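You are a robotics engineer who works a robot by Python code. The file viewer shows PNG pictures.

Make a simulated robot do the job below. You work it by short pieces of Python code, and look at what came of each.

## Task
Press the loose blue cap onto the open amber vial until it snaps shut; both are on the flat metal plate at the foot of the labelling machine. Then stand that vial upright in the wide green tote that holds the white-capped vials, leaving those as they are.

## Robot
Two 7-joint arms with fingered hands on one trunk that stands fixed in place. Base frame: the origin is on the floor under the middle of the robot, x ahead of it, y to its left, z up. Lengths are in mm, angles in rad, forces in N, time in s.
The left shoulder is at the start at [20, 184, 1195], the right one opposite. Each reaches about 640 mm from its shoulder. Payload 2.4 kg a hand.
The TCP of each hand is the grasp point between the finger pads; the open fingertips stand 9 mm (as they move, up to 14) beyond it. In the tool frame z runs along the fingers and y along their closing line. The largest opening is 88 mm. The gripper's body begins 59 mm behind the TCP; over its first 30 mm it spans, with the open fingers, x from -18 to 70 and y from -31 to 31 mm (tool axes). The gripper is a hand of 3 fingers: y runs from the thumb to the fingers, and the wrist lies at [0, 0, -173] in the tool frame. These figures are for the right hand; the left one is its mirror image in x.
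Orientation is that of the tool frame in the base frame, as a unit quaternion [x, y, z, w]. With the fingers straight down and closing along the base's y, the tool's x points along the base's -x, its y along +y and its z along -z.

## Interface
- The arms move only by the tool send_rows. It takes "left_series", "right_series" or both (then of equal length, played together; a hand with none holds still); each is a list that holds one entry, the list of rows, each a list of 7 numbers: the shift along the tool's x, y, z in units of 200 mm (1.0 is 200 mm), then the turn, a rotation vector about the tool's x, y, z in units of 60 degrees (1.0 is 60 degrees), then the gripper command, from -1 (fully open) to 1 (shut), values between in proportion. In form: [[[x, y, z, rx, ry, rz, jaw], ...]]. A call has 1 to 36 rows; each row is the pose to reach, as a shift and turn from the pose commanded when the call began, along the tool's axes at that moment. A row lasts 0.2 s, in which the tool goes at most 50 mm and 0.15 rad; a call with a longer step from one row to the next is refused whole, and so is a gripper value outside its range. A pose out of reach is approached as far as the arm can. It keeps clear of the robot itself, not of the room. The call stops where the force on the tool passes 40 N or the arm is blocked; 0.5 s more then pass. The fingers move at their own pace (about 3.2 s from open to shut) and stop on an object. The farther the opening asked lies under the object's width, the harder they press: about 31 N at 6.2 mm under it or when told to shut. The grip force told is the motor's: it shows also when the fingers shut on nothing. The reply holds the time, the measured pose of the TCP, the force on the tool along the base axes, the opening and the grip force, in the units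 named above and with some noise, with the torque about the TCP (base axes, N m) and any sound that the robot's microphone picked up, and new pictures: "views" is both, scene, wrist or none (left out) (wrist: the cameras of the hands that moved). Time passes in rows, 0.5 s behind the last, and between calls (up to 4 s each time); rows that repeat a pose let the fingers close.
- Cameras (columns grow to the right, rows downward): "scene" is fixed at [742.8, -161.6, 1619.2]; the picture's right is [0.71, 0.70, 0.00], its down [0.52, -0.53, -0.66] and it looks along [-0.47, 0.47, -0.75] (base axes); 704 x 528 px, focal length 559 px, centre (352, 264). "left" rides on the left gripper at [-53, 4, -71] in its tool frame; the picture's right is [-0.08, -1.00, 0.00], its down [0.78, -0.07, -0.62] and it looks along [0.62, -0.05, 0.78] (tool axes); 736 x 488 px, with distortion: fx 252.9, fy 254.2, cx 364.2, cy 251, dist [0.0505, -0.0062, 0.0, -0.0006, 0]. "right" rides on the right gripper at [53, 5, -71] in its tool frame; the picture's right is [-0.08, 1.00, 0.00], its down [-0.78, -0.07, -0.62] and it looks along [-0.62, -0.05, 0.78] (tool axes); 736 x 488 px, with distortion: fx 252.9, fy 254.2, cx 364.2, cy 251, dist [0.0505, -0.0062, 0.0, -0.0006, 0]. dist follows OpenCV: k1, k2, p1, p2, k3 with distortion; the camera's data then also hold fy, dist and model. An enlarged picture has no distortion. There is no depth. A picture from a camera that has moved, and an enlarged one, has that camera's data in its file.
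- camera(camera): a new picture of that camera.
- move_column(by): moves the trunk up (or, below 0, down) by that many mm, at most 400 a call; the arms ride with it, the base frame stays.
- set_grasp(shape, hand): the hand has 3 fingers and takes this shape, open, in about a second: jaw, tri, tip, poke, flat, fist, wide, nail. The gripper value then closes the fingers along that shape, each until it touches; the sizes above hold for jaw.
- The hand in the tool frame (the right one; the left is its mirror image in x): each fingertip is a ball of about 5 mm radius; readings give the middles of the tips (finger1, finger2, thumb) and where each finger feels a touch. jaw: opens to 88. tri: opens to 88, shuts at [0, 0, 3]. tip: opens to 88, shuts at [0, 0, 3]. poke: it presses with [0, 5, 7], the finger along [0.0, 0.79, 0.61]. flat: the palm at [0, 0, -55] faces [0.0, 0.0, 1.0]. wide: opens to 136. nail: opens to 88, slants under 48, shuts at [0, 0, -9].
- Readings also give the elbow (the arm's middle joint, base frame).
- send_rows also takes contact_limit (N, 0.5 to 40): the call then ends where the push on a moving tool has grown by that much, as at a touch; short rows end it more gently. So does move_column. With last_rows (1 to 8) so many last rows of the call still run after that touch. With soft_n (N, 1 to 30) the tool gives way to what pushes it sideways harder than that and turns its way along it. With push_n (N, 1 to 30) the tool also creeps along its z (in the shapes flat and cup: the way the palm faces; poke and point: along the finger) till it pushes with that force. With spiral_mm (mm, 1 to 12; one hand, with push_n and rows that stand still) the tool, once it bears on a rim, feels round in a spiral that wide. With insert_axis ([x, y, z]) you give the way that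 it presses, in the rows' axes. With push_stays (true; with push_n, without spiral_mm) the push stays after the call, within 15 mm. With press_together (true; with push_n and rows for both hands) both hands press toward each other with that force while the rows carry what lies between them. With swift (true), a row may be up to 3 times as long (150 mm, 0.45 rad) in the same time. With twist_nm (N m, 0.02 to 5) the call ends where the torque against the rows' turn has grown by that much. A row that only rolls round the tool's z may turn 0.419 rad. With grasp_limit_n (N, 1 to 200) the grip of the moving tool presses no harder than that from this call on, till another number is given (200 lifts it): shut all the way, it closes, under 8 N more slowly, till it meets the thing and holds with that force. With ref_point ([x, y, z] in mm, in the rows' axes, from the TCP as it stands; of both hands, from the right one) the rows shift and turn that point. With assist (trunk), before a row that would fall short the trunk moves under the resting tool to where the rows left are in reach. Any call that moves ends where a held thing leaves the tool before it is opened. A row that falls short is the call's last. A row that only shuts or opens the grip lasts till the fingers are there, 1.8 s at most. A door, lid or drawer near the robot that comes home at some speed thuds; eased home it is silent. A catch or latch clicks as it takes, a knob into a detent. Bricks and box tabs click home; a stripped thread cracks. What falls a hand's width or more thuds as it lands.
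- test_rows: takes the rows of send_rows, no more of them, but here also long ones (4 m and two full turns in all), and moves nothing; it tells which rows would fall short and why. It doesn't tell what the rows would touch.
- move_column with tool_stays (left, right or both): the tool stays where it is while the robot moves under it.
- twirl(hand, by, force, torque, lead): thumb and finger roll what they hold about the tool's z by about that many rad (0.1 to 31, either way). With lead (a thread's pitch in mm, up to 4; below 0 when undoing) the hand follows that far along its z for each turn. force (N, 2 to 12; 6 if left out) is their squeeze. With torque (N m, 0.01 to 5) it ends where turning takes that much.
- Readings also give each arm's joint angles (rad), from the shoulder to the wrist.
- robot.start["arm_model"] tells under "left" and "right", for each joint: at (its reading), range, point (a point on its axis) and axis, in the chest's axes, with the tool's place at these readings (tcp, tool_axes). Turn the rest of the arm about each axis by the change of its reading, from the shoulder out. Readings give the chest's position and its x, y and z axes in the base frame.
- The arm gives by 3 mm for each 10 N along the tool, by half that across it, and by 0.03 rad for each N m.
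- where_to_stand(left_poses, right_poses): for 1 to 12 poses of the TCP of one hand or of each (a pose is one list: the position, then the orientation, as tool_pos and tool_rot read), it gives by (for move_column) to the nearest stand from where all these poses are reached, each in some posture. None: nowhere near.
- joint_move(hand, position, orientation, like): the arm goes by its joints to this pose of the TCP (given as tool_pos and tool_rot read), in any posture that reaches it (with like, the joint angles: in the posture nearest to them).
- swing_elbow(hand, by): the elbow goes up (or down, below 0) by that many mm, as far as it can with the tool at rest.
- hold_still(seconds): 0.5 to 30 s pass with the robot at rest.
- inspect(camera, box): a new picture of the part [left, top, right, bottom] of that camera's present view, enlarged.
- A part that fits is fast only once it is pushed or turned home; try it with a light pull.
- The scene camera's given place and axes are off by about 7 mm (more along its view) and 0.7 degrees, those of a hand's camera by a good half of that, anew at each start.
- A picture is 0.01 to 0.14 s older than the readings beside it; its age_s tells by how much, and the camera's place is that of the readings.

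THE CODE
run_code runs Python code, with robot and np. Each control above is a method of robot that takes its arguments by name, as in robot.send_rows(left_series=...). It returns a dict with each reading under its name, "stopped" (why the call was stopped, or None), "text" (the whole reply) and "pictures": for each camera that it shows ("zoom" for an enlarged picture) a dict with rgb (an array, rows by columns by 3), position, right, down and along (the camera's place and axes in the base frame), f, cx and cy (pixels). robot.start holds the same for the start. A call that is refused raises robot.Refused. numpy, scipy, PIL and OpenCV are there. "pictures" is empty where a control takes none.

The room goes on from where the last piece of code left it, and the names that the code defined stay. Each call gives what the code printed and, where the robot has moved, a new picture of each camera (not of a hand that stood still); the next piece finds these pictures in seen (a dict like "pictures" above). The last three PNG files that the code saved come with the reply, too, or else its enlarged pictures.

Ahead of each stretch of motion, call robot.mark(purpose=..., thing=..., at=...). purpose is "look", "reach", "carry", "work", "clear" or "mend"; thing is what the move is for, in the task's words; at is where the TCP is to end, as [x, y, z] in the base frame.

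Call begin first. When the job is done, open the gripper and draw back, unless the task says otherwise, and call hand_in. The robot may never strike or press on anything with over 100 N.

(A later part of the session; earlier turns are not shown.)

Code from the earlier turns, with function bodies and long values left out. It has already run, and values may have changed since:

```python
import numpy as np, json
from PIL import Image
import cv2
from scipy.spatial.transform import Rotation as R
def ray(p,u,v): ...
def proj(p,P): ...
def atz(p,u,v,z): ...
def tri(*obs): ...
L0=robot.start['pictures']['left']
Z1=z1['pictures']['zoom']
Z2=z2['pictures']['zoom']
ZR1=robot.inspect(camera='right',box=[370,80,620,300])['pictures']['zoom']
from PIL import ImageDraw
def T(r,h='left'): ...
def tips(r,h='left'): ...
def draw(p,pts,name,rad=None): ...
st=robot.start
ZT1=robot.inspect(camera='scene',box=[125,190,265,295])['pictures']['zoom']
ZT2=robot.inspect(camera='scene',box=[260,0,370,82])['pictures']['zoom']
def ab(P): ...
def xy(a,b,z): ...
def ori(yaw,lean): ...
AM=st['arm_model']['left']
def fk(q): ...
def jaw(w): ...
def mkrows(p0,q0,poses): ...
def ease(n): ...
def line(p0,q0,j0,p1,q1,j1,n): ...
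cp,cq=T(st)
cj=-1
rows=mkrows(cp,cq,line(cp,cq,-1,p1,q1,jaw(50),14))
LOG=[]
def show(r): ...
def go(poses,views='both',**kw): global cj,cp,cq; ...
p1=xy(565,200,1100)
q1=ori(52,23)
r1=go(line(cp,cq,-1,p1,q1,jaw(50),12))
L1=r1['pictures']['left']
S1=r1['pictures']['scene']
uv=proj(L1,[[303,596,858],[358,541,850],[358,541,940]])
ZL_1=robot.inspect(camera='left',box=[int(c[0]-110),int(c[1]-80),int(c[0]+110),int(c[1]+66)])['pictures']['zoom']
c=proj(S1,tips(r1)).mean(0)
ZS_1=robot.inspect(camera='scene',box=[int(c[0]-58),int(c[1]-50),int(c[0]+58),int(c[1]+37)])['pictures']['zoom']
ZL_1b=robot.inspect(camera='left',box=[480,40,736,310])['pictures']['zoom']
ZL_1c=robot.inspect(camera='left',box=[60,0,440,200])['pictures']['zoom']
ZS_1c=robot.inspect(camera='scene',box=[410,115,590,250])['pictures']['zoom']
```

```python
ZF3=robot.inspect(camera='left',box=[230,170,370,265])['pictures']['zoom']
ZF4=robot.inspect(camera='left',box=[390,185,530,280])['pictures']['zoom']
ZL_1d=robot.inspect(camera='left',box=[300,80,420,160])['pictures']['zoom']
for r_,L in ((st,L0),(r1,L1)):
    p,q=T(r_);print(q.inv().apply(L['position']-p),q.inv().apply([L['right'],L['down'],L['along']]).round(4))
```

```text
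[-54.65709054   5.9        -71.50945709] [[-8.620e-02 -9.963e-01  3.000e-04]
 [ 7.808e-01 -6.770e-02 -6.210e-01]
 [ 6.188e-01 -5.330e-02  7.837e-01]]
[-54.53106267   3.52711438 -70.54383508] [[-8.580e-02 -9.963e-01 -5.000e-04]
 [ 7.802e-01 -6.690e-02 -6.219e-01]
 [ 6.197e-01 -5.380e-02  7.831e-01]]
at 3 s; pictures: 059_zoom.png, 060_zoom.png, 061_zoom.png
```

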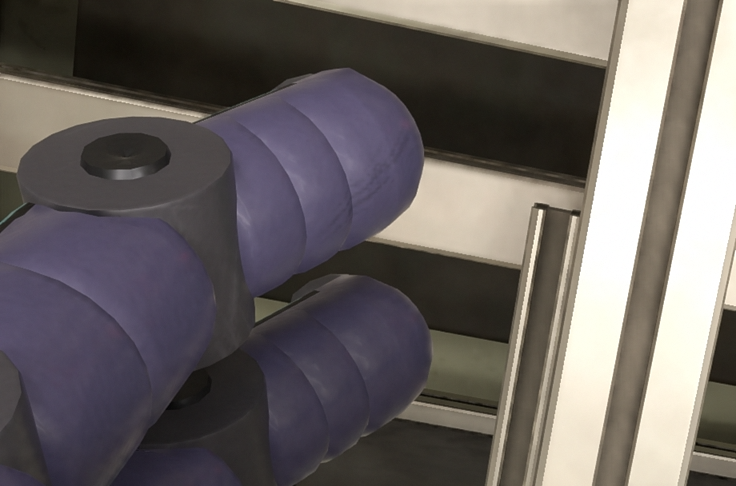

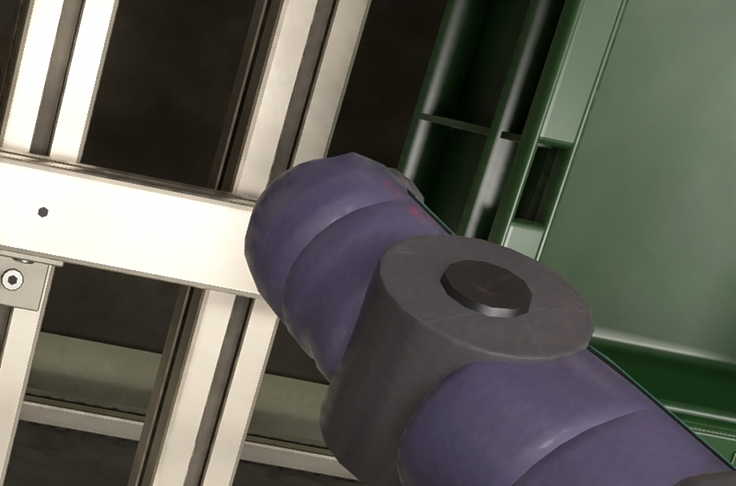

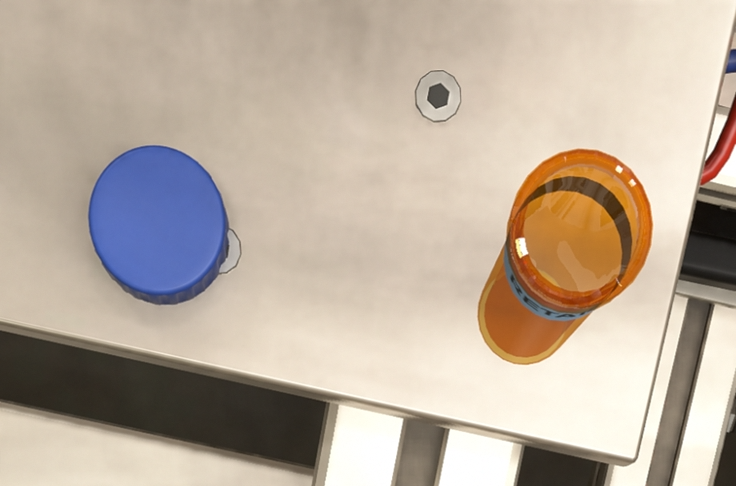

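```python
from scipy.optimize import least_squares
def cone(p,pts):
    D=np.array([ray(p,*uv)[1] for uv in pts]);c=np.linalg.lstsq(D,np.ones(len(D)),rcond=None)[0];n=np.linalg.norm(c)
    return proj(p,p['position']+100*c/n)[0],np.arccos(1/n)
f1=cone(ZF3,[(350,68),(380,82),(405,104),(421,135),(424,165),(415,197),(390,224)])
f2=cone(ZF3,[(358,275),(385,284),(410,300),(427,325),(432,352),(425,385),(403,412)])
th=cone(ZF4,[(354,152),(305,160),(272,180),(251,209),(245,245),(252,282)])
print(f1,f2,th)
def corr(p,x,kind):
    # x: shift (mm) and turn (rad) in the camera's own axes
    M=np.array([p['right'],p['down'],p['along']]).T
    M2=M@R.from_rotvec(x[3:]).as_matrix()
    o=dict(p);o['position']=np.array(p['position'])+M@x[:3];o['right'],o['down'],o['along']=M2.T;return o
OBS={
 'redend':[('s',ZS_1c,176,245),('l',ZL_1c,379,184)],
 'redkink':[('s',ZS_1c,202,208),('l',ZL_1c,328,138)],
 'red2':[('s',ZS_1c,231,192),('l',ZL_1c,303,96)],
 'blk':[('s',ZS_1c,184.5,128),('l',ZL_1c,199,107.5)],
 'screw1':[('s',Z1,409,355),('l',ZL_1d,438,96)],
 'screw2':[('s',Z1,608,384),('l',ZL_1c,634.5,86)],
 'pap1':[('s',Z1,156,75),('l',ZL_1c,390,236)],
 'pap2':[('s',ZS_1c,93,51),('l',ZL_1c,64,166)],
 'h1':[('s',Z2,168,100),('r',ZR1,442,139),('l',ZL_1b,293,322)],
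 'h2':[('s',Z2,297,100),('r',ZR1,490,202),('l',ZL_1b,322,235)],
 'h3':[('s',Z2,425,100),('r',ZR1,531,256),('l',ZL_1b,353,142)],
 'h4':[('s',Z2,210,526),('r',ZR1,208,336),('l',ZL_1b,530,370)],
 'h5':[('s',Z2,367,526),('r',ZR1,260,377),('l',ZL_1b,567,290)],
 'h6':[('s',Z2,522,526),('r',ZR1,305,412),('l',ZL_1b,607,202)],
 'w1':[('s',Z2,461,274),('l',ZL_1b,431,162)],
 'w2':[('s',Z2,477,348),('l',ZL_1b,473,173)],
 'w3':[('s',Z2,495,426),('l',ZL_1b,515,182),('r',ZR1,348,364)],
 'captop':[('s',Z1,259,203),('l',ZL_1d,157.5,220)],
 'rim':[('s',Z1,339,207),('l',ZL_1d,580,229)],
}
KN=[('l',ZF3,*f1[0],tips(r1)[0],.7),('l',ZF3,*f2[0],tips(r1)[1],.7),('l',ZF4,*th[0],tips(r1)[2],.7),
    ('s',ZT1,552,229,tips(st,'right')[1],1.),('s',ZT1,156,448,tips(st,'right')[2],1.),
    ('s',ZT2,464,318,tips(st)[0],1.2),('s',ZT2,182,433,tips(st)[2],1.2),
    ('s',ZS_1,306,298,tips(r1)[1],1.),('s',ZS_1,379,396,tips(r1)[2],1.2)]
PL=['redend','redkink','red2','blk','screw1','screw2','pap1','pap2'];RIM=['h1','h2','h3','h4','h5','h6']
def bundle(verbose=True):
    names=list(OBS);X0=np.array([tri(*[o[1:4] for o in OBS[n]])[0] for n in names])
    sl={'s':slice(0,6),'l':slice(6,12),'r':slice(12,18)}
    def rr(k,p,u,v,P,x):
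        c=corr(p,x[sl[k]],k);dep=(P-c['position'])@c['along'];return (proj(c,P)[0]-[u,v]),dep/c['f']
    def res(x):
        out=[x[0:3]/[5,5,8],x[3:6]/.009,x[6:9]/3,x[9:12]/.005,x[12:15]/3,x[15:18]/.005]
        X=dict(zip(names,x[18:].reshape(-1,3)))
        for n in names:
            for k,p,u,v in OBS[n]:
                e,s=rr(k,p,u,v,X[n],x);out.append(e*s/np.hypot(1.2*s,.4))
        for k,p,u,v,P,sg in KN:
            e,s=rr(k,p,u,v,P,x);out.append(e*s/sg)
        for G in (PL,RIM):
            z=np.array([X[n][2] for n in G]);out.append((z-z.mean())/.4)
        return np.concatenate(out)
    s=least_squares(res,np.r_[np.zeros(18),X0.ravel()],x_scale=np.r_[[1,1,1,.002,.002,.002]*3,np.ones(X0.size)],loss='soft_l1')
    C=np.linalg.inv(s.jac.T@s.jac);sd=np.sqrt(np.diag(C))
    X=dict(zip(names,s.x[18:].reshape(-1,3)))
    if verbose:
        print('rms',np.sqrt(np.mean(s.fun**2)).round(2),'max',np.abs(s.fun).max().round(1))
        for k in sl: print(k,s.x[sl[k]][:3].round(1),np.degrees(s.x[sl[k]][3:]).round(2))
        for i,n in enumerate(names): print(n,X[n].round(1),ab(X[n]),sd[18+3*i:21+3*i].round(1))
    return {k:s.x[sl[k]] for k in sl},X
CAL,X=bundle()
```

```text
(array([337.38990751, 154.81775635]), np.float64(0.06157072694261457)) (array([354.00250625, 352.65466003]), np.float64(0.056635033128938396)) (array([338.43909489, 243.68261042]), np.float64(0.06564824543816403))
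rms 0.57 max 1.9
s [ 2.5 -1.3 11.9] [ 0.26  0.34 -0.8 ]
l [-5.4  5.7 -0.4] [-0.02  0.01  0.1 ]
r [ 0.7 -2.5 -0.3] [ 0.24  0.12 -0.06]
redend [219.6 710.5 812.7] [657.6 347.1 812.7] [1.4 1.6 2.1]
redkink [209.5 747.9 812.7] [677.  380.7 812.7] [1.5 1.8 2.1]
red2 [211.9 773.1 812.6] [696.5 396.9 812.6] [1.5 1.9 2.1]
blk [154.7 802.8 812.6] [677.  458.3 812.6] [1.7 2.1 2.1]
screw1 [338.8 634.7 812.7] [688.4 209.2 812.7] [1.1 1.3 2. ]
screw2 [387.1 666.5 812.7] [745.  197.6 812.7] [1.2 1.6 2.1]
pap1 [205.8 682.3 812.6] [628.  336.9 812.6] [1.4 1.6 2.1]
pap2 [ 63.5 825.1 812.6] [628.3 538.5 812.6] [2.3 2.4 2.1]
h1 [448.4 343.6 693.2] [560.  -74.2 693.2] [1.8 1.7 2.7]
h2 [512.4 407.8 693.2] [650.7 -74.  693.2] [1.7 1.8 2.7]
h3 [575.5 470.9 693.2] [739.9 -74.  693.2] [1.8 1.9 2.7]
h4 [647.7 143.9 693.4] [ 559.7 -356.3  693.4] [2.2 1.7 2.8]
h5 [711.6 208.2 693.4] [ 650.4 -356.   693.4] [2.3 1.8 2.8]
h6 [774.8 271.9 693.3] [ 740.1 -355.6  693.3] [2.4 1.9 2.8]
w1 [661.8 399.9 655.9] [ 750.8 -185.2  655.9] [2.1 2.  3.1]
w2 [697.1 364.  655.5] [ 750.3 -235.6  655.5] [2.2 2.  3.1]
w3 [732.5 329.2 655.8] [ 750.7 -285.2  655.8] [2.3 1.9 3.2]
captop [274.  644.9 824.9] [649.7 262.3 824.9] [1.2 1.3 2. ]
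rim [331.2 588.2 894.6] [650.1 181.7 894.6] [1.  1.  1.6]
at 3 s; pictures: none, as the robot has not moved
```

```python
robot.mark(purpose='reach',thing='loose blue cap',at=[273,644,825])
r2=robot.move_column(by=-195);LOG.append(r2);show(r2)
cp=cp+[0,0,-195]
L2=robot.camera(camera='left')['pictures']['left']
def cl(p): return corr(p,CAL['l'],'l')
def csn(p): return corr(p,CAL['s'],'s')
def zoom(cam,base,P,w):
    c=proj(cl(base) if cam=='left' else csn(base),P).mean(0);h=w*(.66 if cam=='left' else .75)
    W,H=(736,488) if cam=='left' else (704,528)
    b=[max(0,int(c[0]-w/2)),max(0,int(c[1]-h/2)),min(W,int(c[0]+w/2)),min(H,int(c[1]+h/2))]
    return robot.inspect(camera=cam,box=b)['pictures']['zoom']
print({n:proj(cl(L2),X[n]).round() for n in X})
for lean in (22,24,25,26,28,30):
    q=ori(58,lean);pg=np.array([274,645,822.5])-q.apply([0,0,3])
    print(lean,robot.test_rows(left_series=[mkrows(cp,cq,line(cp,cq,cj,pg,q,cj,8))])['text'])
```

```text
{'stopped': None, 'time': 5.9, 'left_tool_pos': [257.5, 542.8, 905.3], 'left_tool_rot': [-0.428, 0.881, 0.086, 0.18], 'left_force': [0.6, 0.2, -0.6], 'left_wrist_torque': [0.01, 0.03, 0.05], 'left_gripper_width': 48.7, 'left_finger_force': 0.1, 'left_fingertips': [[-8.0, 30.4, 3.0], [8.1, 29.7, 2.9], [0.2, -31.0, 3.1]], 'left_joint angles': [2.059, 0.253, -1.424, 1.538, 1.401, -1.072, 0.66], 'left_elbow': [222.0, 268.5, 1105.3], 'chest position': [0.2, 0.5, 999.9]}
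{'redend': array([[127., -26.]]), 'redkink': array([[ 48., -98.]]), 'red2': array([[   4., -164.]]), 'blk': array([[-132., -146.]]), 'screw1': array([[392., -20.]]), 'screw2': array([[ 441., -163.]]), 'pap1': array([[151.,  47.]]), 'pap2': array([[-270.,  -52.]]), 'h1': array([[580., 243.]]), 'h2': array([[615., 165.]]), 'h3': array([[658.,  73.]]), 'h4': array([[796., 284.]]), 'h5': array([[845., 212.]]), 'h6': array([[901., 129.]]), 'w1': array([[715.,  95.]]), 'w2': array([[754., 104.]]), 'w3': array([[793., 112.]]), 'captop': array([[283.,  27.]]), 'rim': array([[490., -41.]])}
22 every row is in reach
left fingertips at the last pose, as now bent (base frame): [[253.0, 668.0, 826.0], [245.0, 656.0, 820.0], [300.0, 630.0, 823.0]]
24 every row is in reach
left fingertips at the last pose, as now bent (base frame): [[252.0, 668.0, 826.0], [245.0, 656.0, 820.0], [300.0, 630.0, 823.0]]
25 every row is in reach
left fingertips at the last pose, as now bent (base frame): [[252.0, 668.0, 826.0], [245.0, 656.0, 820.0], [300.0, 630.0, 823.0]]
26 every row is in reach
left fingertips at the last pose, as now bent (base frame): [[252.0, 668.0, 826.0], [245.0, 656.0, 819.0], [300.0, 630.0, 823.0]]
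28 every row is in reach
left fingertips at the last pose, as now bent (base frame): [[252.0, 668.0, 827.0], [245.0, 656.0, 819.0], [300.0, 630.0, 823.0]]
30 every row is in reach
left fingertips at the last pose, as now bent (base frame): [[252.0, 668.0, 827.0], [245.0, 656.0, 819.0], [300.0, 630.0, 823.0]]
at 6 s; pictures: scene, right, left
```

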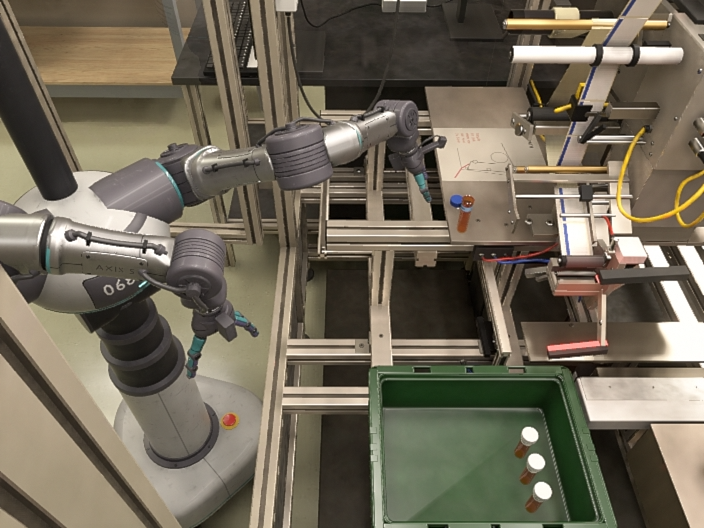

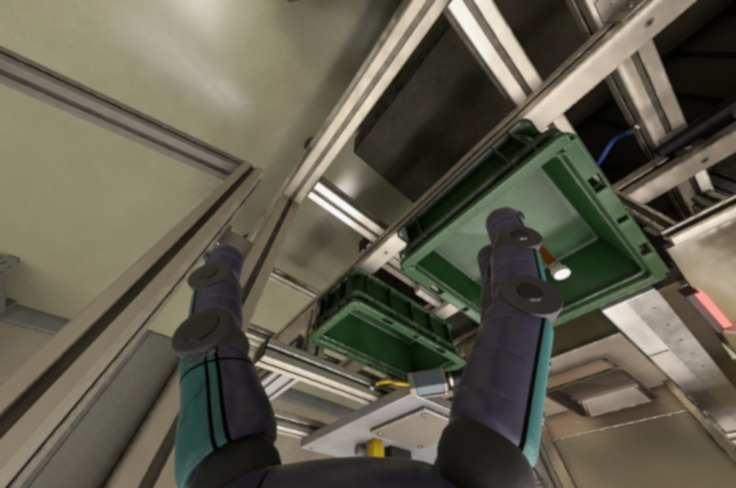

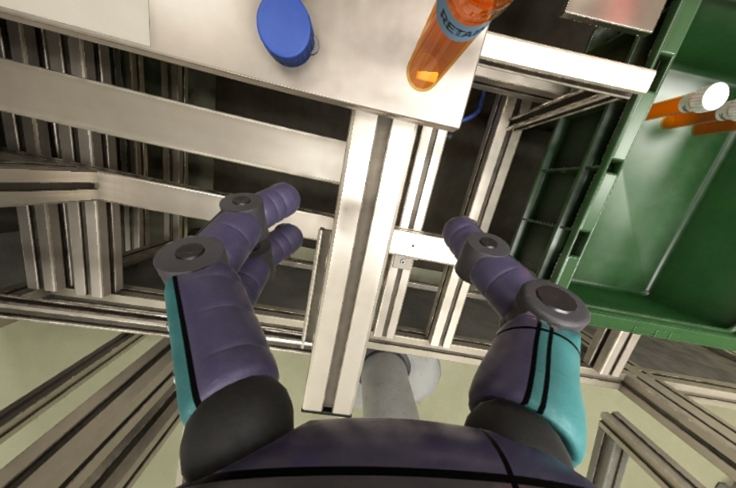

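```python
ZL_2=robot.inspect(camera='left',box=[130,0,350,145])['pictures']['zoom']
qg=ori(58,24)
pg=np.array([274,645,822.5])-qg.apply([0,0,3])
pre=pg-qg.apply([0,0,32])
robot.mark(purpose='reach',thing='loose blue cap',at=list(map(float,pg.round())))
r3=go(line(cp,cq,cj,pre,qg,jaw(44),8))
L3=r3['pictures']['left'];S3=r3['pictures']['scene']
print(pre)
ZL_3=robot.inspect(camera='left',box=[250,110,490,270])['pictures']['zoom']
ZS_3=robot.inspect(camera='scene',box=[400,152,517,240])['pictures']['zoom']
print(proj(cl(ZL_3),X['captop']),proj(cl(ZL_3),tips(r3)),proj(csn(ZS_3),tips(r3)))
```

```text
time: 7.8
left_tool_pos: [265.5, 632.8, 855.6]
left_tool_rot: [-0.473, 0.856, 0.098, 0.181]
left_force: [0.3, -0.6, -0.1]
left_wrist_torque: [-0.04, -0.02, 0.0]
left_gripper_width: 44.5
left_finger_force: 0.0
left_shape: jaw
left_fingertips: [[-7.7, 26.7, 2.5], [8.2, 26.5, 3.6], [0.9, -27.7, 2.7]]
left_joint angles: [1.833, 0.7, -1.326, 0.827, 1.351, -1.049, 1.04]
left_elbow: [183.7, 358.8, 1040.3]
right_tool_pos: [324.2, 26.6, 966.2]
right_tool_rot: [0.0, 1.0, 0.0, 0.0]
right_force: [0.5, -0.2, -0.5]
right_wrist_torque: [0.0, 0.02, 0.0]
right_gripper_width: 87.8
right_finger_force: 0.1
right_shape: jaw
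right_fingertips: [[8.1, 49.3, 4.0], [-8.0, 49.2, 4.2], [0.0, -49.4, 2.9]]
right_joint angles: [2.506, -0.141, 0.801, 1.319, -0.372, -1.285, -0.714]
right_elbow: [174.7, -133.1, 1180.2]
left joints allow a turn about the tool's z of: [4.189, -1.92]
trunk travel left (down, up): [-214.0, 616.0]
chest position: [0.1, 0.5, 999.8]
chest axes: [[1.0, 0.0, -0.0002], [0.0, 1.0, -0.0002], [0.0002, 0.0002, 1.0]]
[266.45618461 632.92737175 854.47409102]
[[377.40375831 227.82406215]] [[142.50342399 273.73232739]
 [156.43954837 386.87784948]
 [608.84626463 371.91068754]] [[312.43094728 165.09976539]
 [271.67564706 187.3012075 ]
 [343.64388905 276.46922137]]
at 8 s; pictures: scene, left, 071_zoom.png, 073_zoom.png, 074_zoom.png
```

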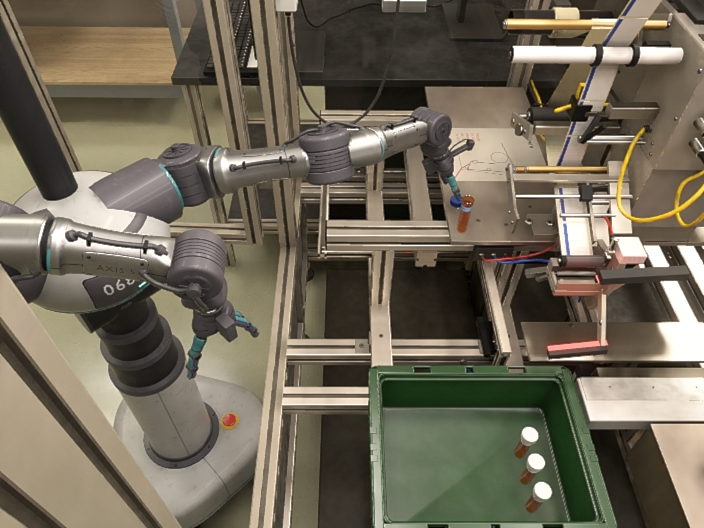

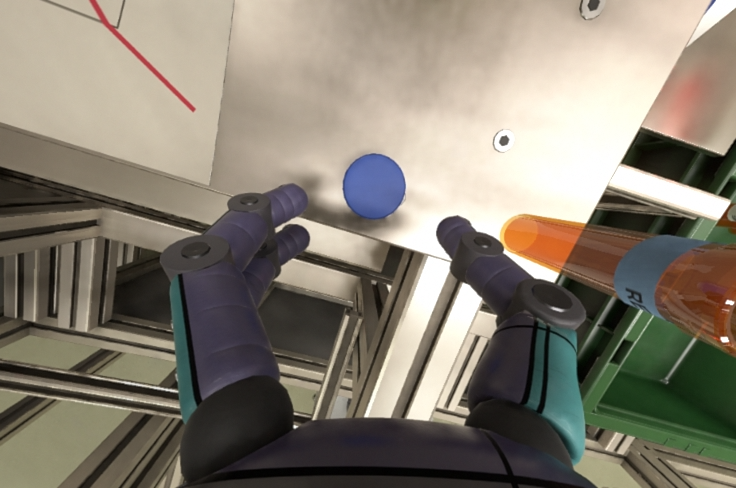

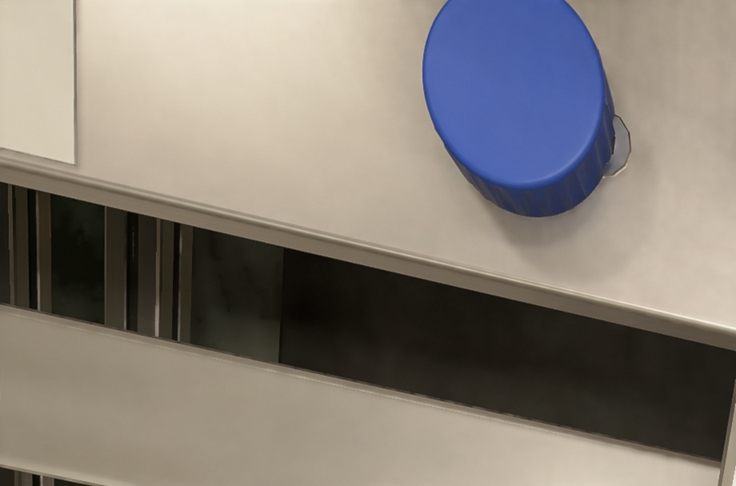

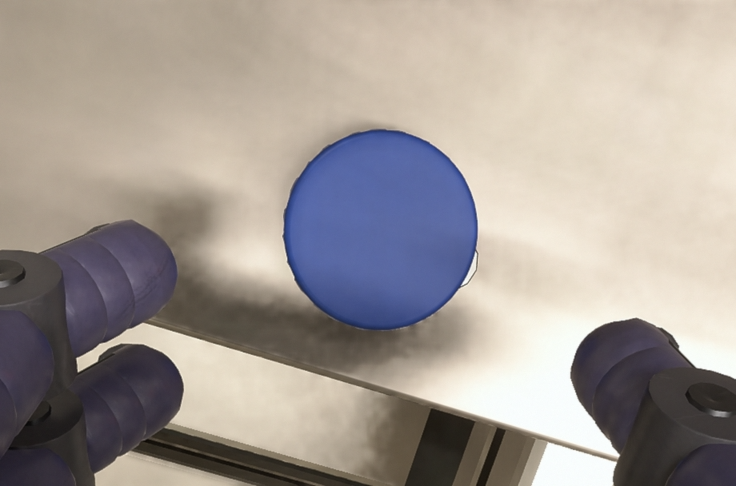

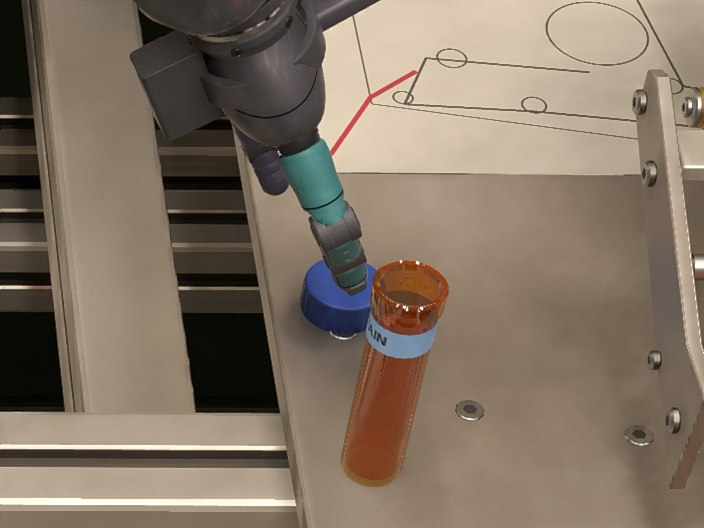

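```python
OBS['captop'].append(('l',ZL_3,382,229.5))
OBS['pap1'].append(('l',ZL_2,76,164))
Za=robot.inspect(camera='left',box=[60,10,330,200])['pictures']['zoom']
Zb=robot.inspect(camera='left',box=[440,115,680,275])['pictures']['zoom']
Zc=robot.inspect(camera='left',box=[480,190,736,370])['pictures']['zoom']
for n in ('redend','redkink','pap1'): print(n,proj(cl(Za),X[n]))
print(proj(cl(Zb),X['screw1']),proj(cl(Zb),[*X['rim'][:2],812.7]))
```

```text
redend [[357.54405906 246.40546307]]
redkink [[159.3323962   48.26645326]]
pap1 [[391.62713383 434.61138592]]
[[203.0247649   72.39832771]] [[252.9766844  350.72279138]]
at 8 s; pictures: 076_zoom.png, 077_zoom.png, 078_zoom.png
```

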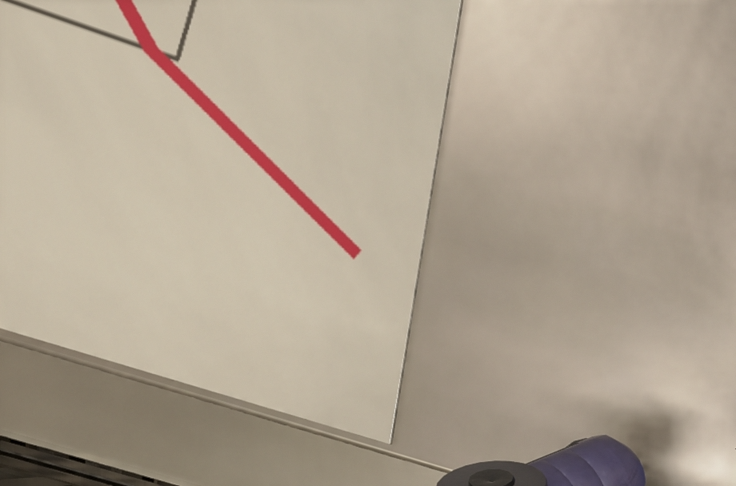

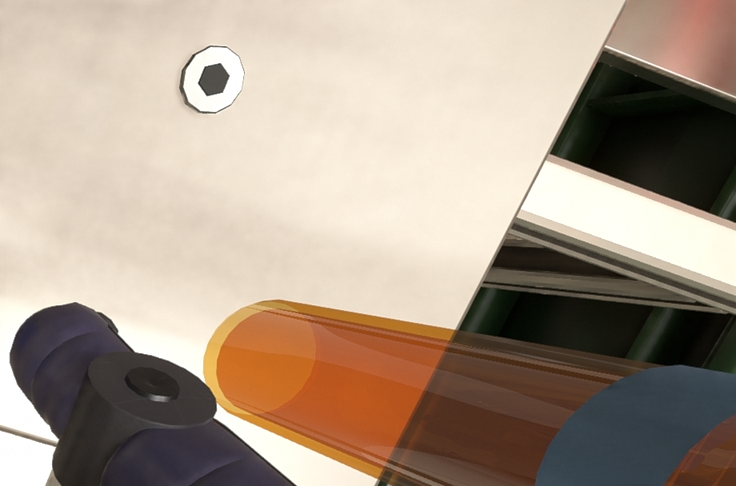

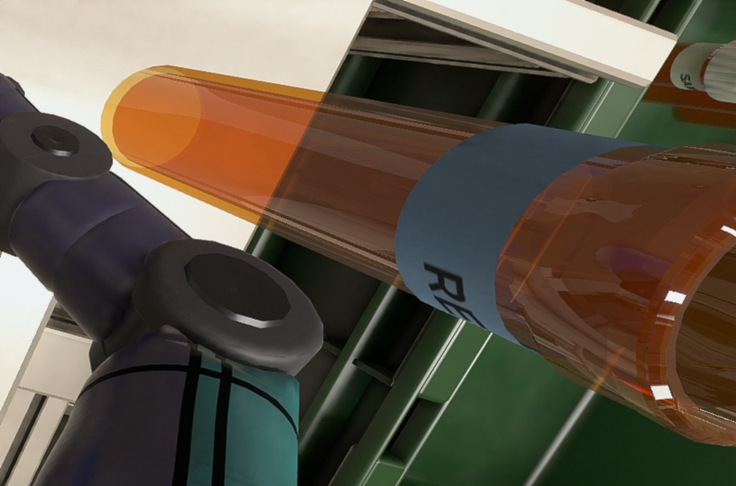

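```python
OBS['redend'].append(('l',Za,357,255));OBS['redkink'].append(('l',Za,151,48));OBS['pap1'].append(('l',Za,390,443));OBS['screw1'].append(('l',Zb,214,79))
OBS['base']=[('s',Z1,294,417),('l',Zb,262,359),('l',ZL_1d,529,309)]
CAL,X=bundle()
def circ(p,pts,z):
    P=np.array([atz(p,*uv,z)[:2] for uv in pts]);A=np.c_[2*P,np.ones(len(P))];s=np.linalg.lstsq(A,(P**2).sum(1),rcond=None)[0]
    r=np.sqrt(s[2]+s[:2]@s[:2]);return s[:2].round(2),round(2*r,2),(np.linalg.norm(P-s[:2],axis=1)-r).std().round(2)
def blue(p):
    a=p['rgb'].astype(int);m=((a[...,2]-a[...,0]>45)&(a[...,1]>a[...,0])).astype(np.uint8)
    cs,_=cv2.findContours(m,cv2.RETR_EXTERNAL,cv2.CHAIN_APPROX_NONE);return max(cs,key=len)[:,0,:].astype(float)
print('cap',circ(cl(ZL_3),blue(ZL_3)[::5],X['captop'][2]-1))
print('rim',circ(cl(ZL_1d),[(580,149),(651,230),(508,232),(575,309),(630,172),(530,175)],X['rim'][2]))
print('rim s',circ(csn(Z1),[(294,207),(385,210),(339,178),(339,238)],X['rim'][2]))
print('base',circ(cl(Zb),[(203,365),(215,328),(245,304),(272,299),(215,402)],X['base'][2]))
p,q=T(r3);print(q.inv().apply(L3['position']-p));p,q=T(r2);print(q.inv().apply(L2['position']-p))
```

```text
rms 0.61 max 2.2
s [ 2.6 -1.3 13.4] [ 0.29  0.32 -0.8 ]
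l [-5.1  5.5 -0. ] [-0.12  0.06  0.09]
r [ 0.9 -2.4 -0.3] [ 0.24  0.14 -0.07]
redend [220.  708.2 814.7] [656.3 345.2 814.7] [1.  0.8 1.6]
redkink [209.9 746.1 814.7] [676.  379.2 814.7] [1.  1.  1.6]
red2 [212.4 770.8 814.6] [695.2 394.8 814.6] [1.1 1.1 1.6]
blk [155.5 800.2 814.7] [675.8 455.8 814.7] [1.2 1.2 1.6]
screw1 [338.8 633.2 814.7] [687.3 208.1 814.7] [0.9 0.7 1.5]
screw2 [386.8 664.9 814.6] [743.7 196.6 814.6] [1.  1.  1.6]
pap1 [206.4 680.4 814.6] [627.1 335.1 814.6] [0.9 0.8 1.5]
pap2 [ 64.9 822.3 814.6] [627.3 535.5 814.6] [1.5 1.5 1.6]
h1 [448.  343.2 694.7] [559.5 -74.1 694.7] [1.5 1.2 2.1]
h2 [511.9 407.3 694.7] [649.9 -74.  694.7] [1.5 1.3 2.1]
h3 [574.7 470.2 694.7] [738.9 -73.9 694.7] [1.5 1.4 2.1]
h4 [646.9 144.  694.9] [ 559.3 -355.6  694.9] [2.  1.4 2.2]
h5 [710.6 208.2 694.9] [ 649.7 -355.2  694.9] [2.1 1.4 2.2]
h6 [773.5 271.7 694.7] [ 739.1 -354.8  694.7] [2.1 1.5 2.2]
w1 [660.8 399.5 657.4] [ 749.8 -184.8  657.4] [1.8 1.5 2.5]
w2 [696.  363.6 657. ] [ 749.3 -235.   657. ] [1.9 1.6 2.5]
w3 [731.4 328.9 657.3] [ 749.7 -284.6  657.3] [2.  1.5 2.5]
captop [274.4 643.9 826.1] [649.3 261.3 826.1] [0.9 0.7 1.6]
rim [331.  587.4 895.5] [649.4 181.3 895.5] [0.9 0.8 1.4]
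base [331.5 587.3 815.3] [649.7 180.9 815.3] [1.  0.8 1.5]
cap (array([274.39, 643.84]), np.float64(28.11), np.float64(0.05))
rim (array([330.95, 587.27]), np.float64(24.56), np.float64(0.1))
rim s (array([331.19, 586.96]), np.float64(24.87), np.float64(0.01))
base (array([330.89, 587.26]), np.float64(20.38), np.float64(0.09))
[-53.88249752   2.73768489 -70.79775097]
[-53.36557503   1.48664533 -72.07326333]
at 8 s; pictures: none, as the robot has not moved
```

```python
Zs=robot.inspect(camera='scene',box=[425,160,485,205])['pictures']['zoom']
Zf=robot.inspect(camera='left',box=[230,170,370,265])['pictures']['zoom']
Zt=robot.inspect(camera='left',box=[390,185,530,280])['pictures']['zoom']
print(tri((csn(ZS_3),274,180),(cl(ZL_3),139,389)),tri((csn(ZS_3),350,275),(cl(ZL_3),620,370)),tips(r3))
```

```text
(array([239.1, 642.6, 851.7]), [0.0, 0.0]) (array([290.3, 618.5, 854.7]), [0.2, 0.2]) [[247.19430894 653.84301413 856.32334732]
 [239.86865372 641.78400449 848.90883033]
 [289.09015869 618.26048136 852.8619695 ]]
at 8 s; pictures: 079_zoom.png, 080_zoom.png, 081_zoom.png
```

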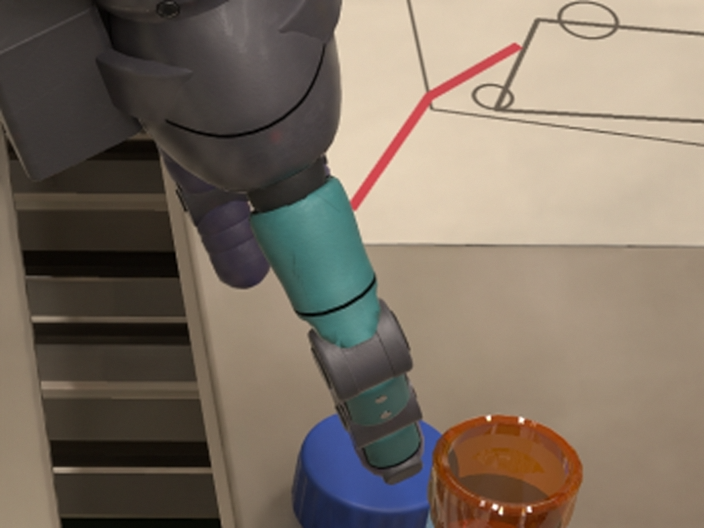

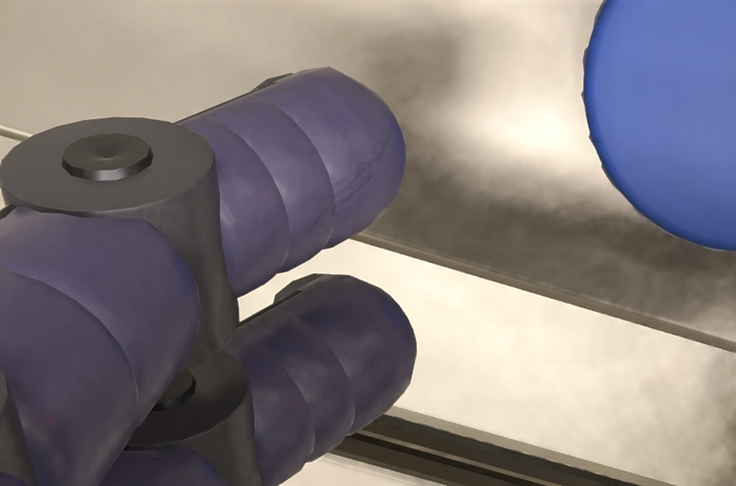

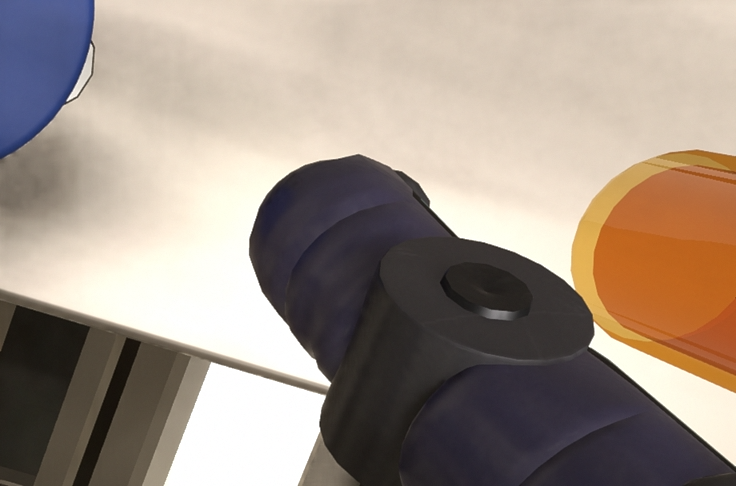

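```python
pg=cp+[8.2,10.0,-31.2];print(pg)
robot.mark(purpose='reach',thing='loose blue cap',at=list(map(float,pg.round())))
r4=go(line(cp,cq,cj,pg,qg,cj,7),contact_limit=3)
L4=r4['pictures']['left']
ZL_4=robot.inspect(camera='left',box=[250,140,490,300])['pictures']['zoom']
ZS_4=robot.inspect(camera='scene',box=[415,165,495,225])['pictures']['zoom']
print(ZL_4['position']-ZL_3['position'])
print('cap',circ(cl(ZL_4),blue(ZL_4)[::5],X['captop'][2]-1))
```

```text
[274.65618461 642.92737175 823.27409102]
time: 10.3
left_tool_pos: [274.3, 643.9, 824.7]
left_tool_rot: [-0.473, 0.857, 0.099, 0.181]
left_force: [-0.5, 0.7, 3.1]
left_wrist_torque: [0.03, 0.05, 0.01]
left_gripper_width: 44.6
left_finger_force: 0.2
left_shape: jaw
left_fingertips: [[-7.7, 26.7, 2.5], [8.0, 27.7, 2.8], [0.9, -27.7, 2.7]]
left_touch: [-, [10.9, 29.3, 10.1], -]
left_joint angles: [1.676, 0.819, -1.237, 0.576, 1.346, -1.026, 1.171]
left_elbow: [167.5, 372.1, 1008.6]
right_tool_pos: [324.1, 26.4, 966.2]
right_tool_rot: [0.0, 1.0, 0.0, 0.0]
right_force: [-0.4, 0.0, 0.6]
right_wrist_torque: [0.0, 0.01, -0.01]
right_gripper_width: 87.8
right_finger_force: 0.2
right_shape: jaw
right_fingertips: [[8.1, 49.3, 4.0], [-8.0, 49.2, 4.2], [0.0, -49.4, 2.9]]
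right_joint angles: [2.506, -0.141, 0.801, 1.321, -0.372, -1.285, -0.714]
right_elbow: [174.7, -133.1, 1180.2]
left joints allow a turn about the tool's z of: [4.189, -1.745]
trunk travel left (down, up): [-214.0, 616.0]
chest position: [-0.0, 0.3, 999.8]
chest axes: [[1.0, 0.0, -0.0001], [0.0, 1.0, 0.0], [0.0001, 0.0, 1.0]]
stopped in row 7 (left hand): the force on the tool changed by as much as was asked; the commanded pose now lies on the row's line, as far along as the tool got
[  7.6  11.2 -30.8]
cap (array([273.54, 643.65]), np.float64(28.36), np.float64(0.05))
at 10 s; pictures: scene, left, 083_zoom.png, 084_zoom.png
```

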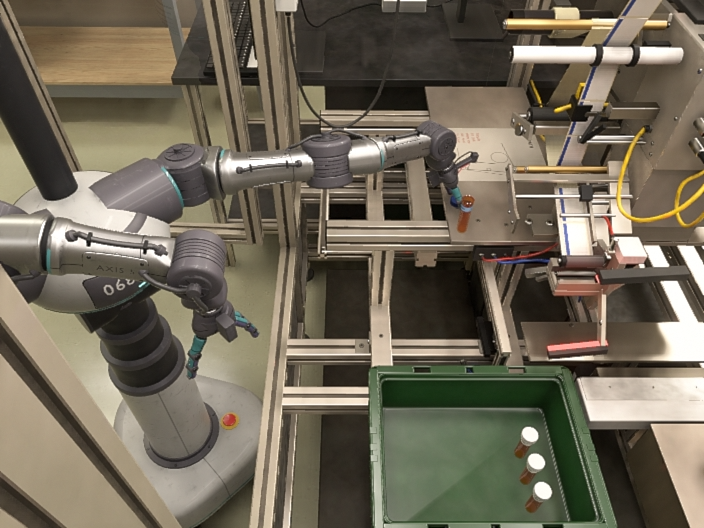

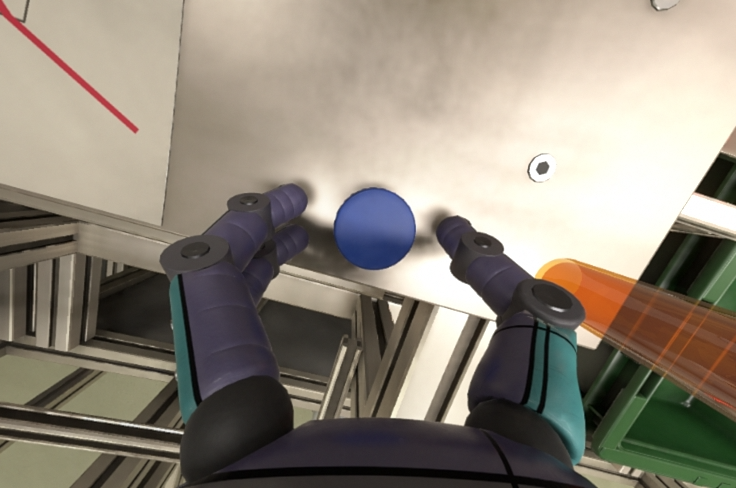

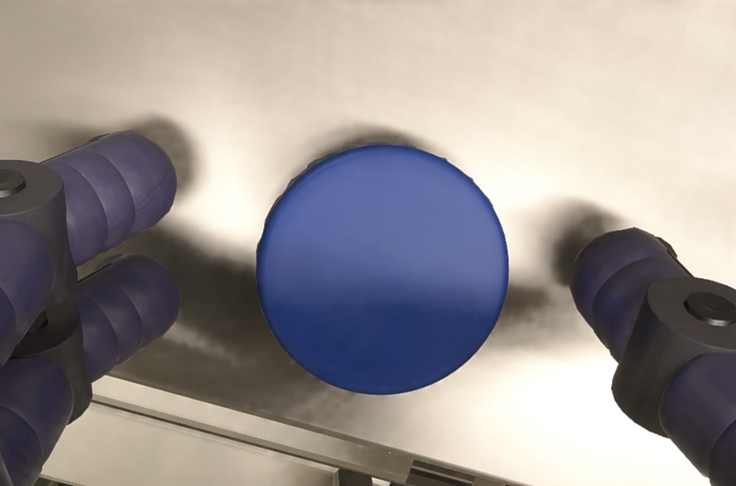

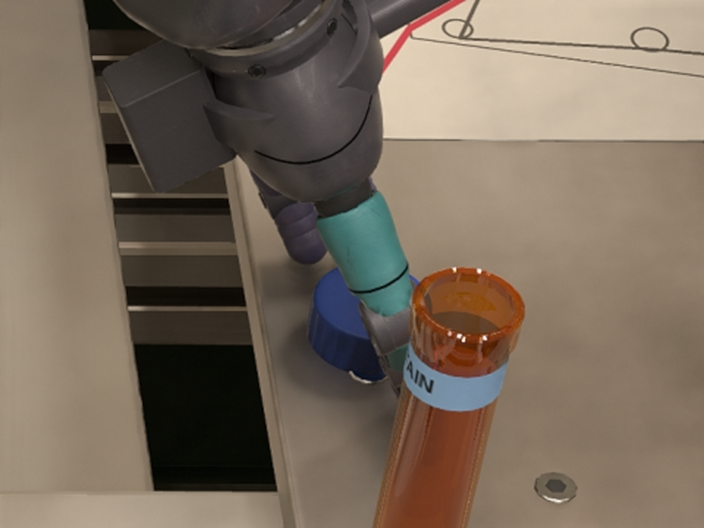

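```python
cp=pg+[-0.2,-0.25,0.8];cq=qg
robot.mark(purpose='reach',thing='loose blue cap',at=list(map(float,(cp+[0,0,.5]).round())))
r5=go([(cp+[0,0,.5],qg,jaw(36)),(cp+[0,0,.5],qg,1.0),(cp+[0,0,.5],qg,1.0)],grasp_limit_n=18)
L5=r5['pictures']['left']
ZL_5=robot.inspect(camera='left',box=[280,165,470,290])['pictures']['zoom']
ZS_5=robot.inspect(camera='scene',box=[415,165,495,225])['pictures']['zoom']
print(ZL_5['position']-ZL_4['position'])
```

```text
time: 13.0
left_tool_pos: [275.3, 644.2, 826.5]
left_tool_rot: [-0.472, 0.857, 0.098, 0.183]
left_force: [1.9, -0.6, 4.5]
left_mean force: [0.06, -0.21, 2.91]
left_wrist_torque: [0.06, 0.0, 0.0]
left_gripper_width: 22.5
left_finger_force: 17.9
left_shape: jaw
left_fingertips: [[-8.0, 14.5, 3.6], [8.4, 17.3, 3.7], [0.5, -15.3, 2.0]]
left_touch: [[-5.5, 14.9, 7.7], [5.8, 13.8, 3.6], [0.0, -12.6, 2.0]]
left_joint angles: [1.681, 0.819, -1.241, 0.576, 1.344, -1.028, 1.171]
left_elbow: [166.1, 377.5, 1007.5]
right_tool_pos: [324.1, 26.3, 966.2]
right_tool_rot: [0.0, 1.0, 0.0, 0.0]
right_force: [0.2, -0.1, 0.3]
right_mean force: [0.24, -0.09, -0.21]
right_wrist_torque: [0.0, 0.02, 0.0]
right_gripper_width: 87.8
right_finger_force: 0.2
right_shape: jaw
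right_fingertips: [[8.1, 49.3, 4.0], [-8.0, 49.2, 4.2], [0.0, -49.4, 2.9]]
right_joint angles: [2.506, -0.141, 0.801, 1.321, -0.372, -1.285, -0.714]
right_elbow: [174.7, -133.1, 1180.2]
left joints allow a turn about the tool's z of: [4.189, -1.745]
trunk travel left (down, up): [-214.0, 616.0]
chest position: [-0.0, 0.1, 999.8]
chest axes: [[1.0, -0.0001, -0.0001], [0.0001, 1.0, 0.0002], [0.0001, -0.0002, 1.0]]
[2.2 0.1 1.2]
at 13 s; pictures: scene, left, 087_zoom.png, 088_zoom.png
```

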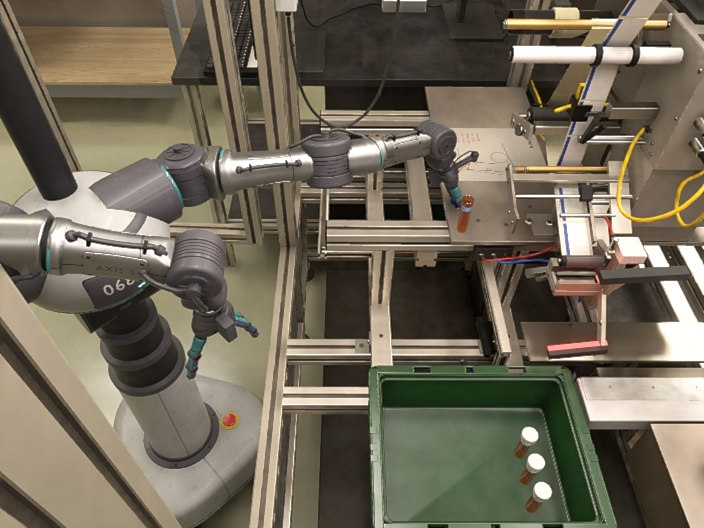

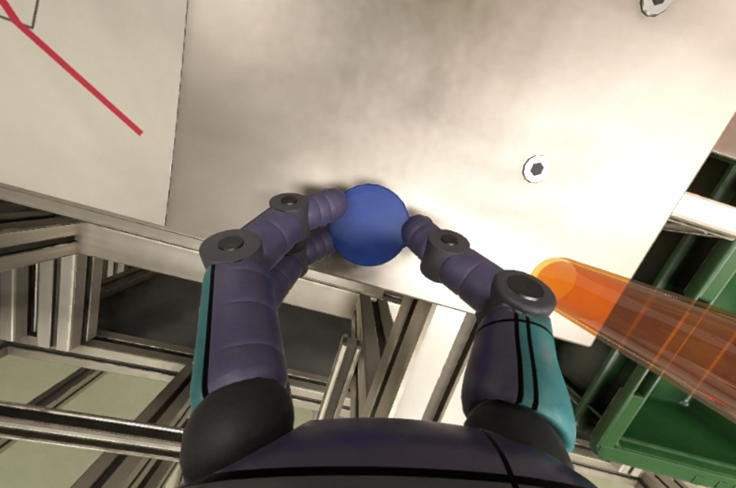

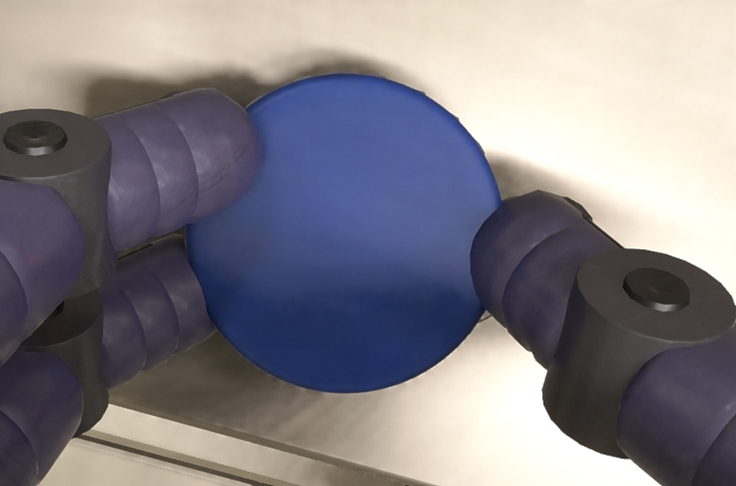

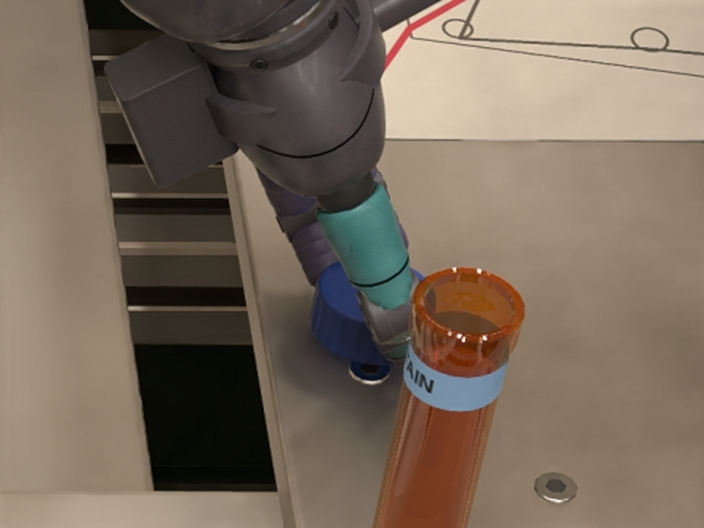

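```python
ZS_5b=robot.inspect(camera='scene',box=[438,187,478,217])['pictures']['zoom']
def capedges(c,n,Rr=14.05,H=12.0,N=180):
    n=np.array(n,float);n/=np.linalg.norm(n);u=np.cross(n,[0,1,0]);u/=np.linalg.norm(u);v=np.cross(n,u)
    t=np.linspace(0,2*np.pi,N,endpoint=False);e=np.outer(np.cos(t),u)+np.outer(np.sin(t),v)
    return [c+(Rr-.9)*e,c+Rr*e-n*.9,c+Rr*e-n*H]
def drawcap(p,c,n,name,**k):
    im=Image.fromarray((255*(p['rgb']/255.)**.7).astype(np.uint8));d=ImageDraw.Draw(im)
    for E,col in zip(capedges(c,n,**k)[1:],[(255,255,0),(0,255,0)]):
        for u,v in proj(p,E)[::2]: d.point([u,v],fill=col)
    im.save(name)
c0=np.array([274.4,643.9,826.1])
drawcap(csn(ZS_4),c0,[0,0,1],'a.png');drawcap(csn(ZS_5b),c0,[0,0,1],'b.png');drawcap(cl(ZL_5),c0,[0,0,1],'c.png')
```

```text
at 13 s; pictures: a.png, b.png, c.png
```

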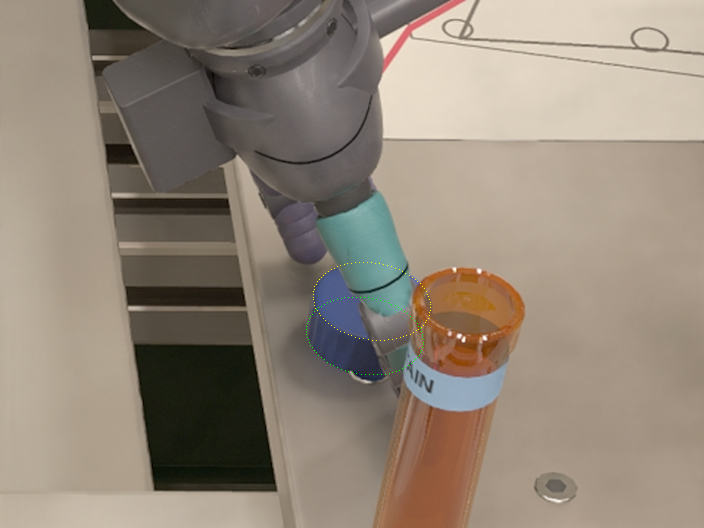

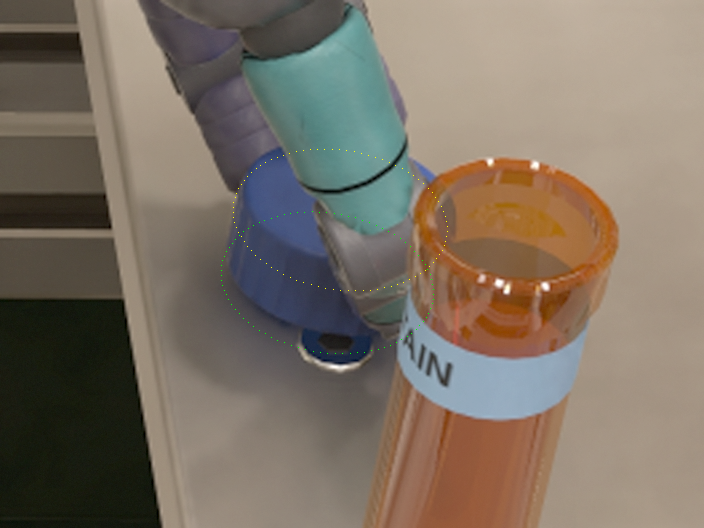

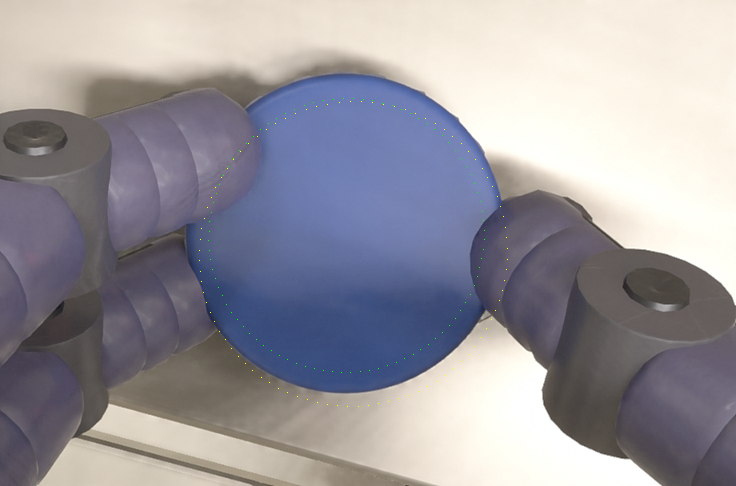

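```python
def sdist(E2,pts):
    c=(E2*16).astype(np.float32).reshape(-1,1,2)
    return np.array([cv2.pointPolygonTest(c,(float(u*16),float(v*16)),True)/16 for u,v in pts])
def fitcap(obs,c0,fixn=None):
    def res(x):
        n=[x[3],x[4],1] if fixn is None else fixn
        E=capedges(x[:3],n);out=[]
        for p,kind,pts,sg in obs:
            s=((x[:3]-p['position'])@p['along'])/p['f']
            if kind=='sil': E2=cv2.convexHull(proj(p,np.vstack(E)).astype(np.float32))[:,0,:].astype(float)
            elif kind=='top': E2=proj(p,(E[0]+E[1])/2)
            else: E2=proj(p,E[2])
            out.append(sdist(E2,pts)*s/sg)
        return np.concatenate(out)
    def jac(x):
        h=np.array([.05,.05,.05,.003,.003]);return np.array([(res(x+np.eye(5)[i]*h[i])-res(x-np.eye(5)[i]*h[i]))/(2*h[i]) for i in range(5)]).T
    s=least_squares(res,np.r_[c0,0,0],jac=jac,loss='soft_l1',x_scale=[1,1,1,.05,.05])
    n=np.r_[s.x[3:],1];n/=np.linalg.norm(n)
    print('centre',s.x[:3].round(2),'n',n.round(3),'tilt',np.degrees(np.arccos(n[2])).round(1),'rms',np.sqrt(np.mean(s.fun**2)).round(2));return s.x[:3],n
hs=[(260,99),(300,79),(345,73),(400,83),(450,112),(483,152),(499,195),(478,322),(440,365),(400,385),(345,393),(290,384),(245,358),(215,322),(190,265),(187,235)]
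c5,n5=fitcap([(cl(ZL_5),'sil',hs,.2),(csn(ZS_5b),'top',[(283,147),(260,160),(243,180),(238,200),(250,228),(280,248),(320,259),(412,160),(432,172)],.3),(csn(ZS_5b),'bot',[(230,258),(237,285),(260,310),(300,328),(340,335),(365,333)],.3)],c0)
drawcap(csn(ZS_5b),c5,n5,'b.png')
print(qg.inv().apply(n5),qg.inv().apply([0,0,1]))
```

```text
centre [273.83 645.53 827.81] n [-0.148 -0.04   0.988] tilt 8.8 rms 1.75
[-0.29963414  0.10446074 -0.94831816] [-0.40673664  0.         -0.91354546]
at 13 s; pictures: b.png
```

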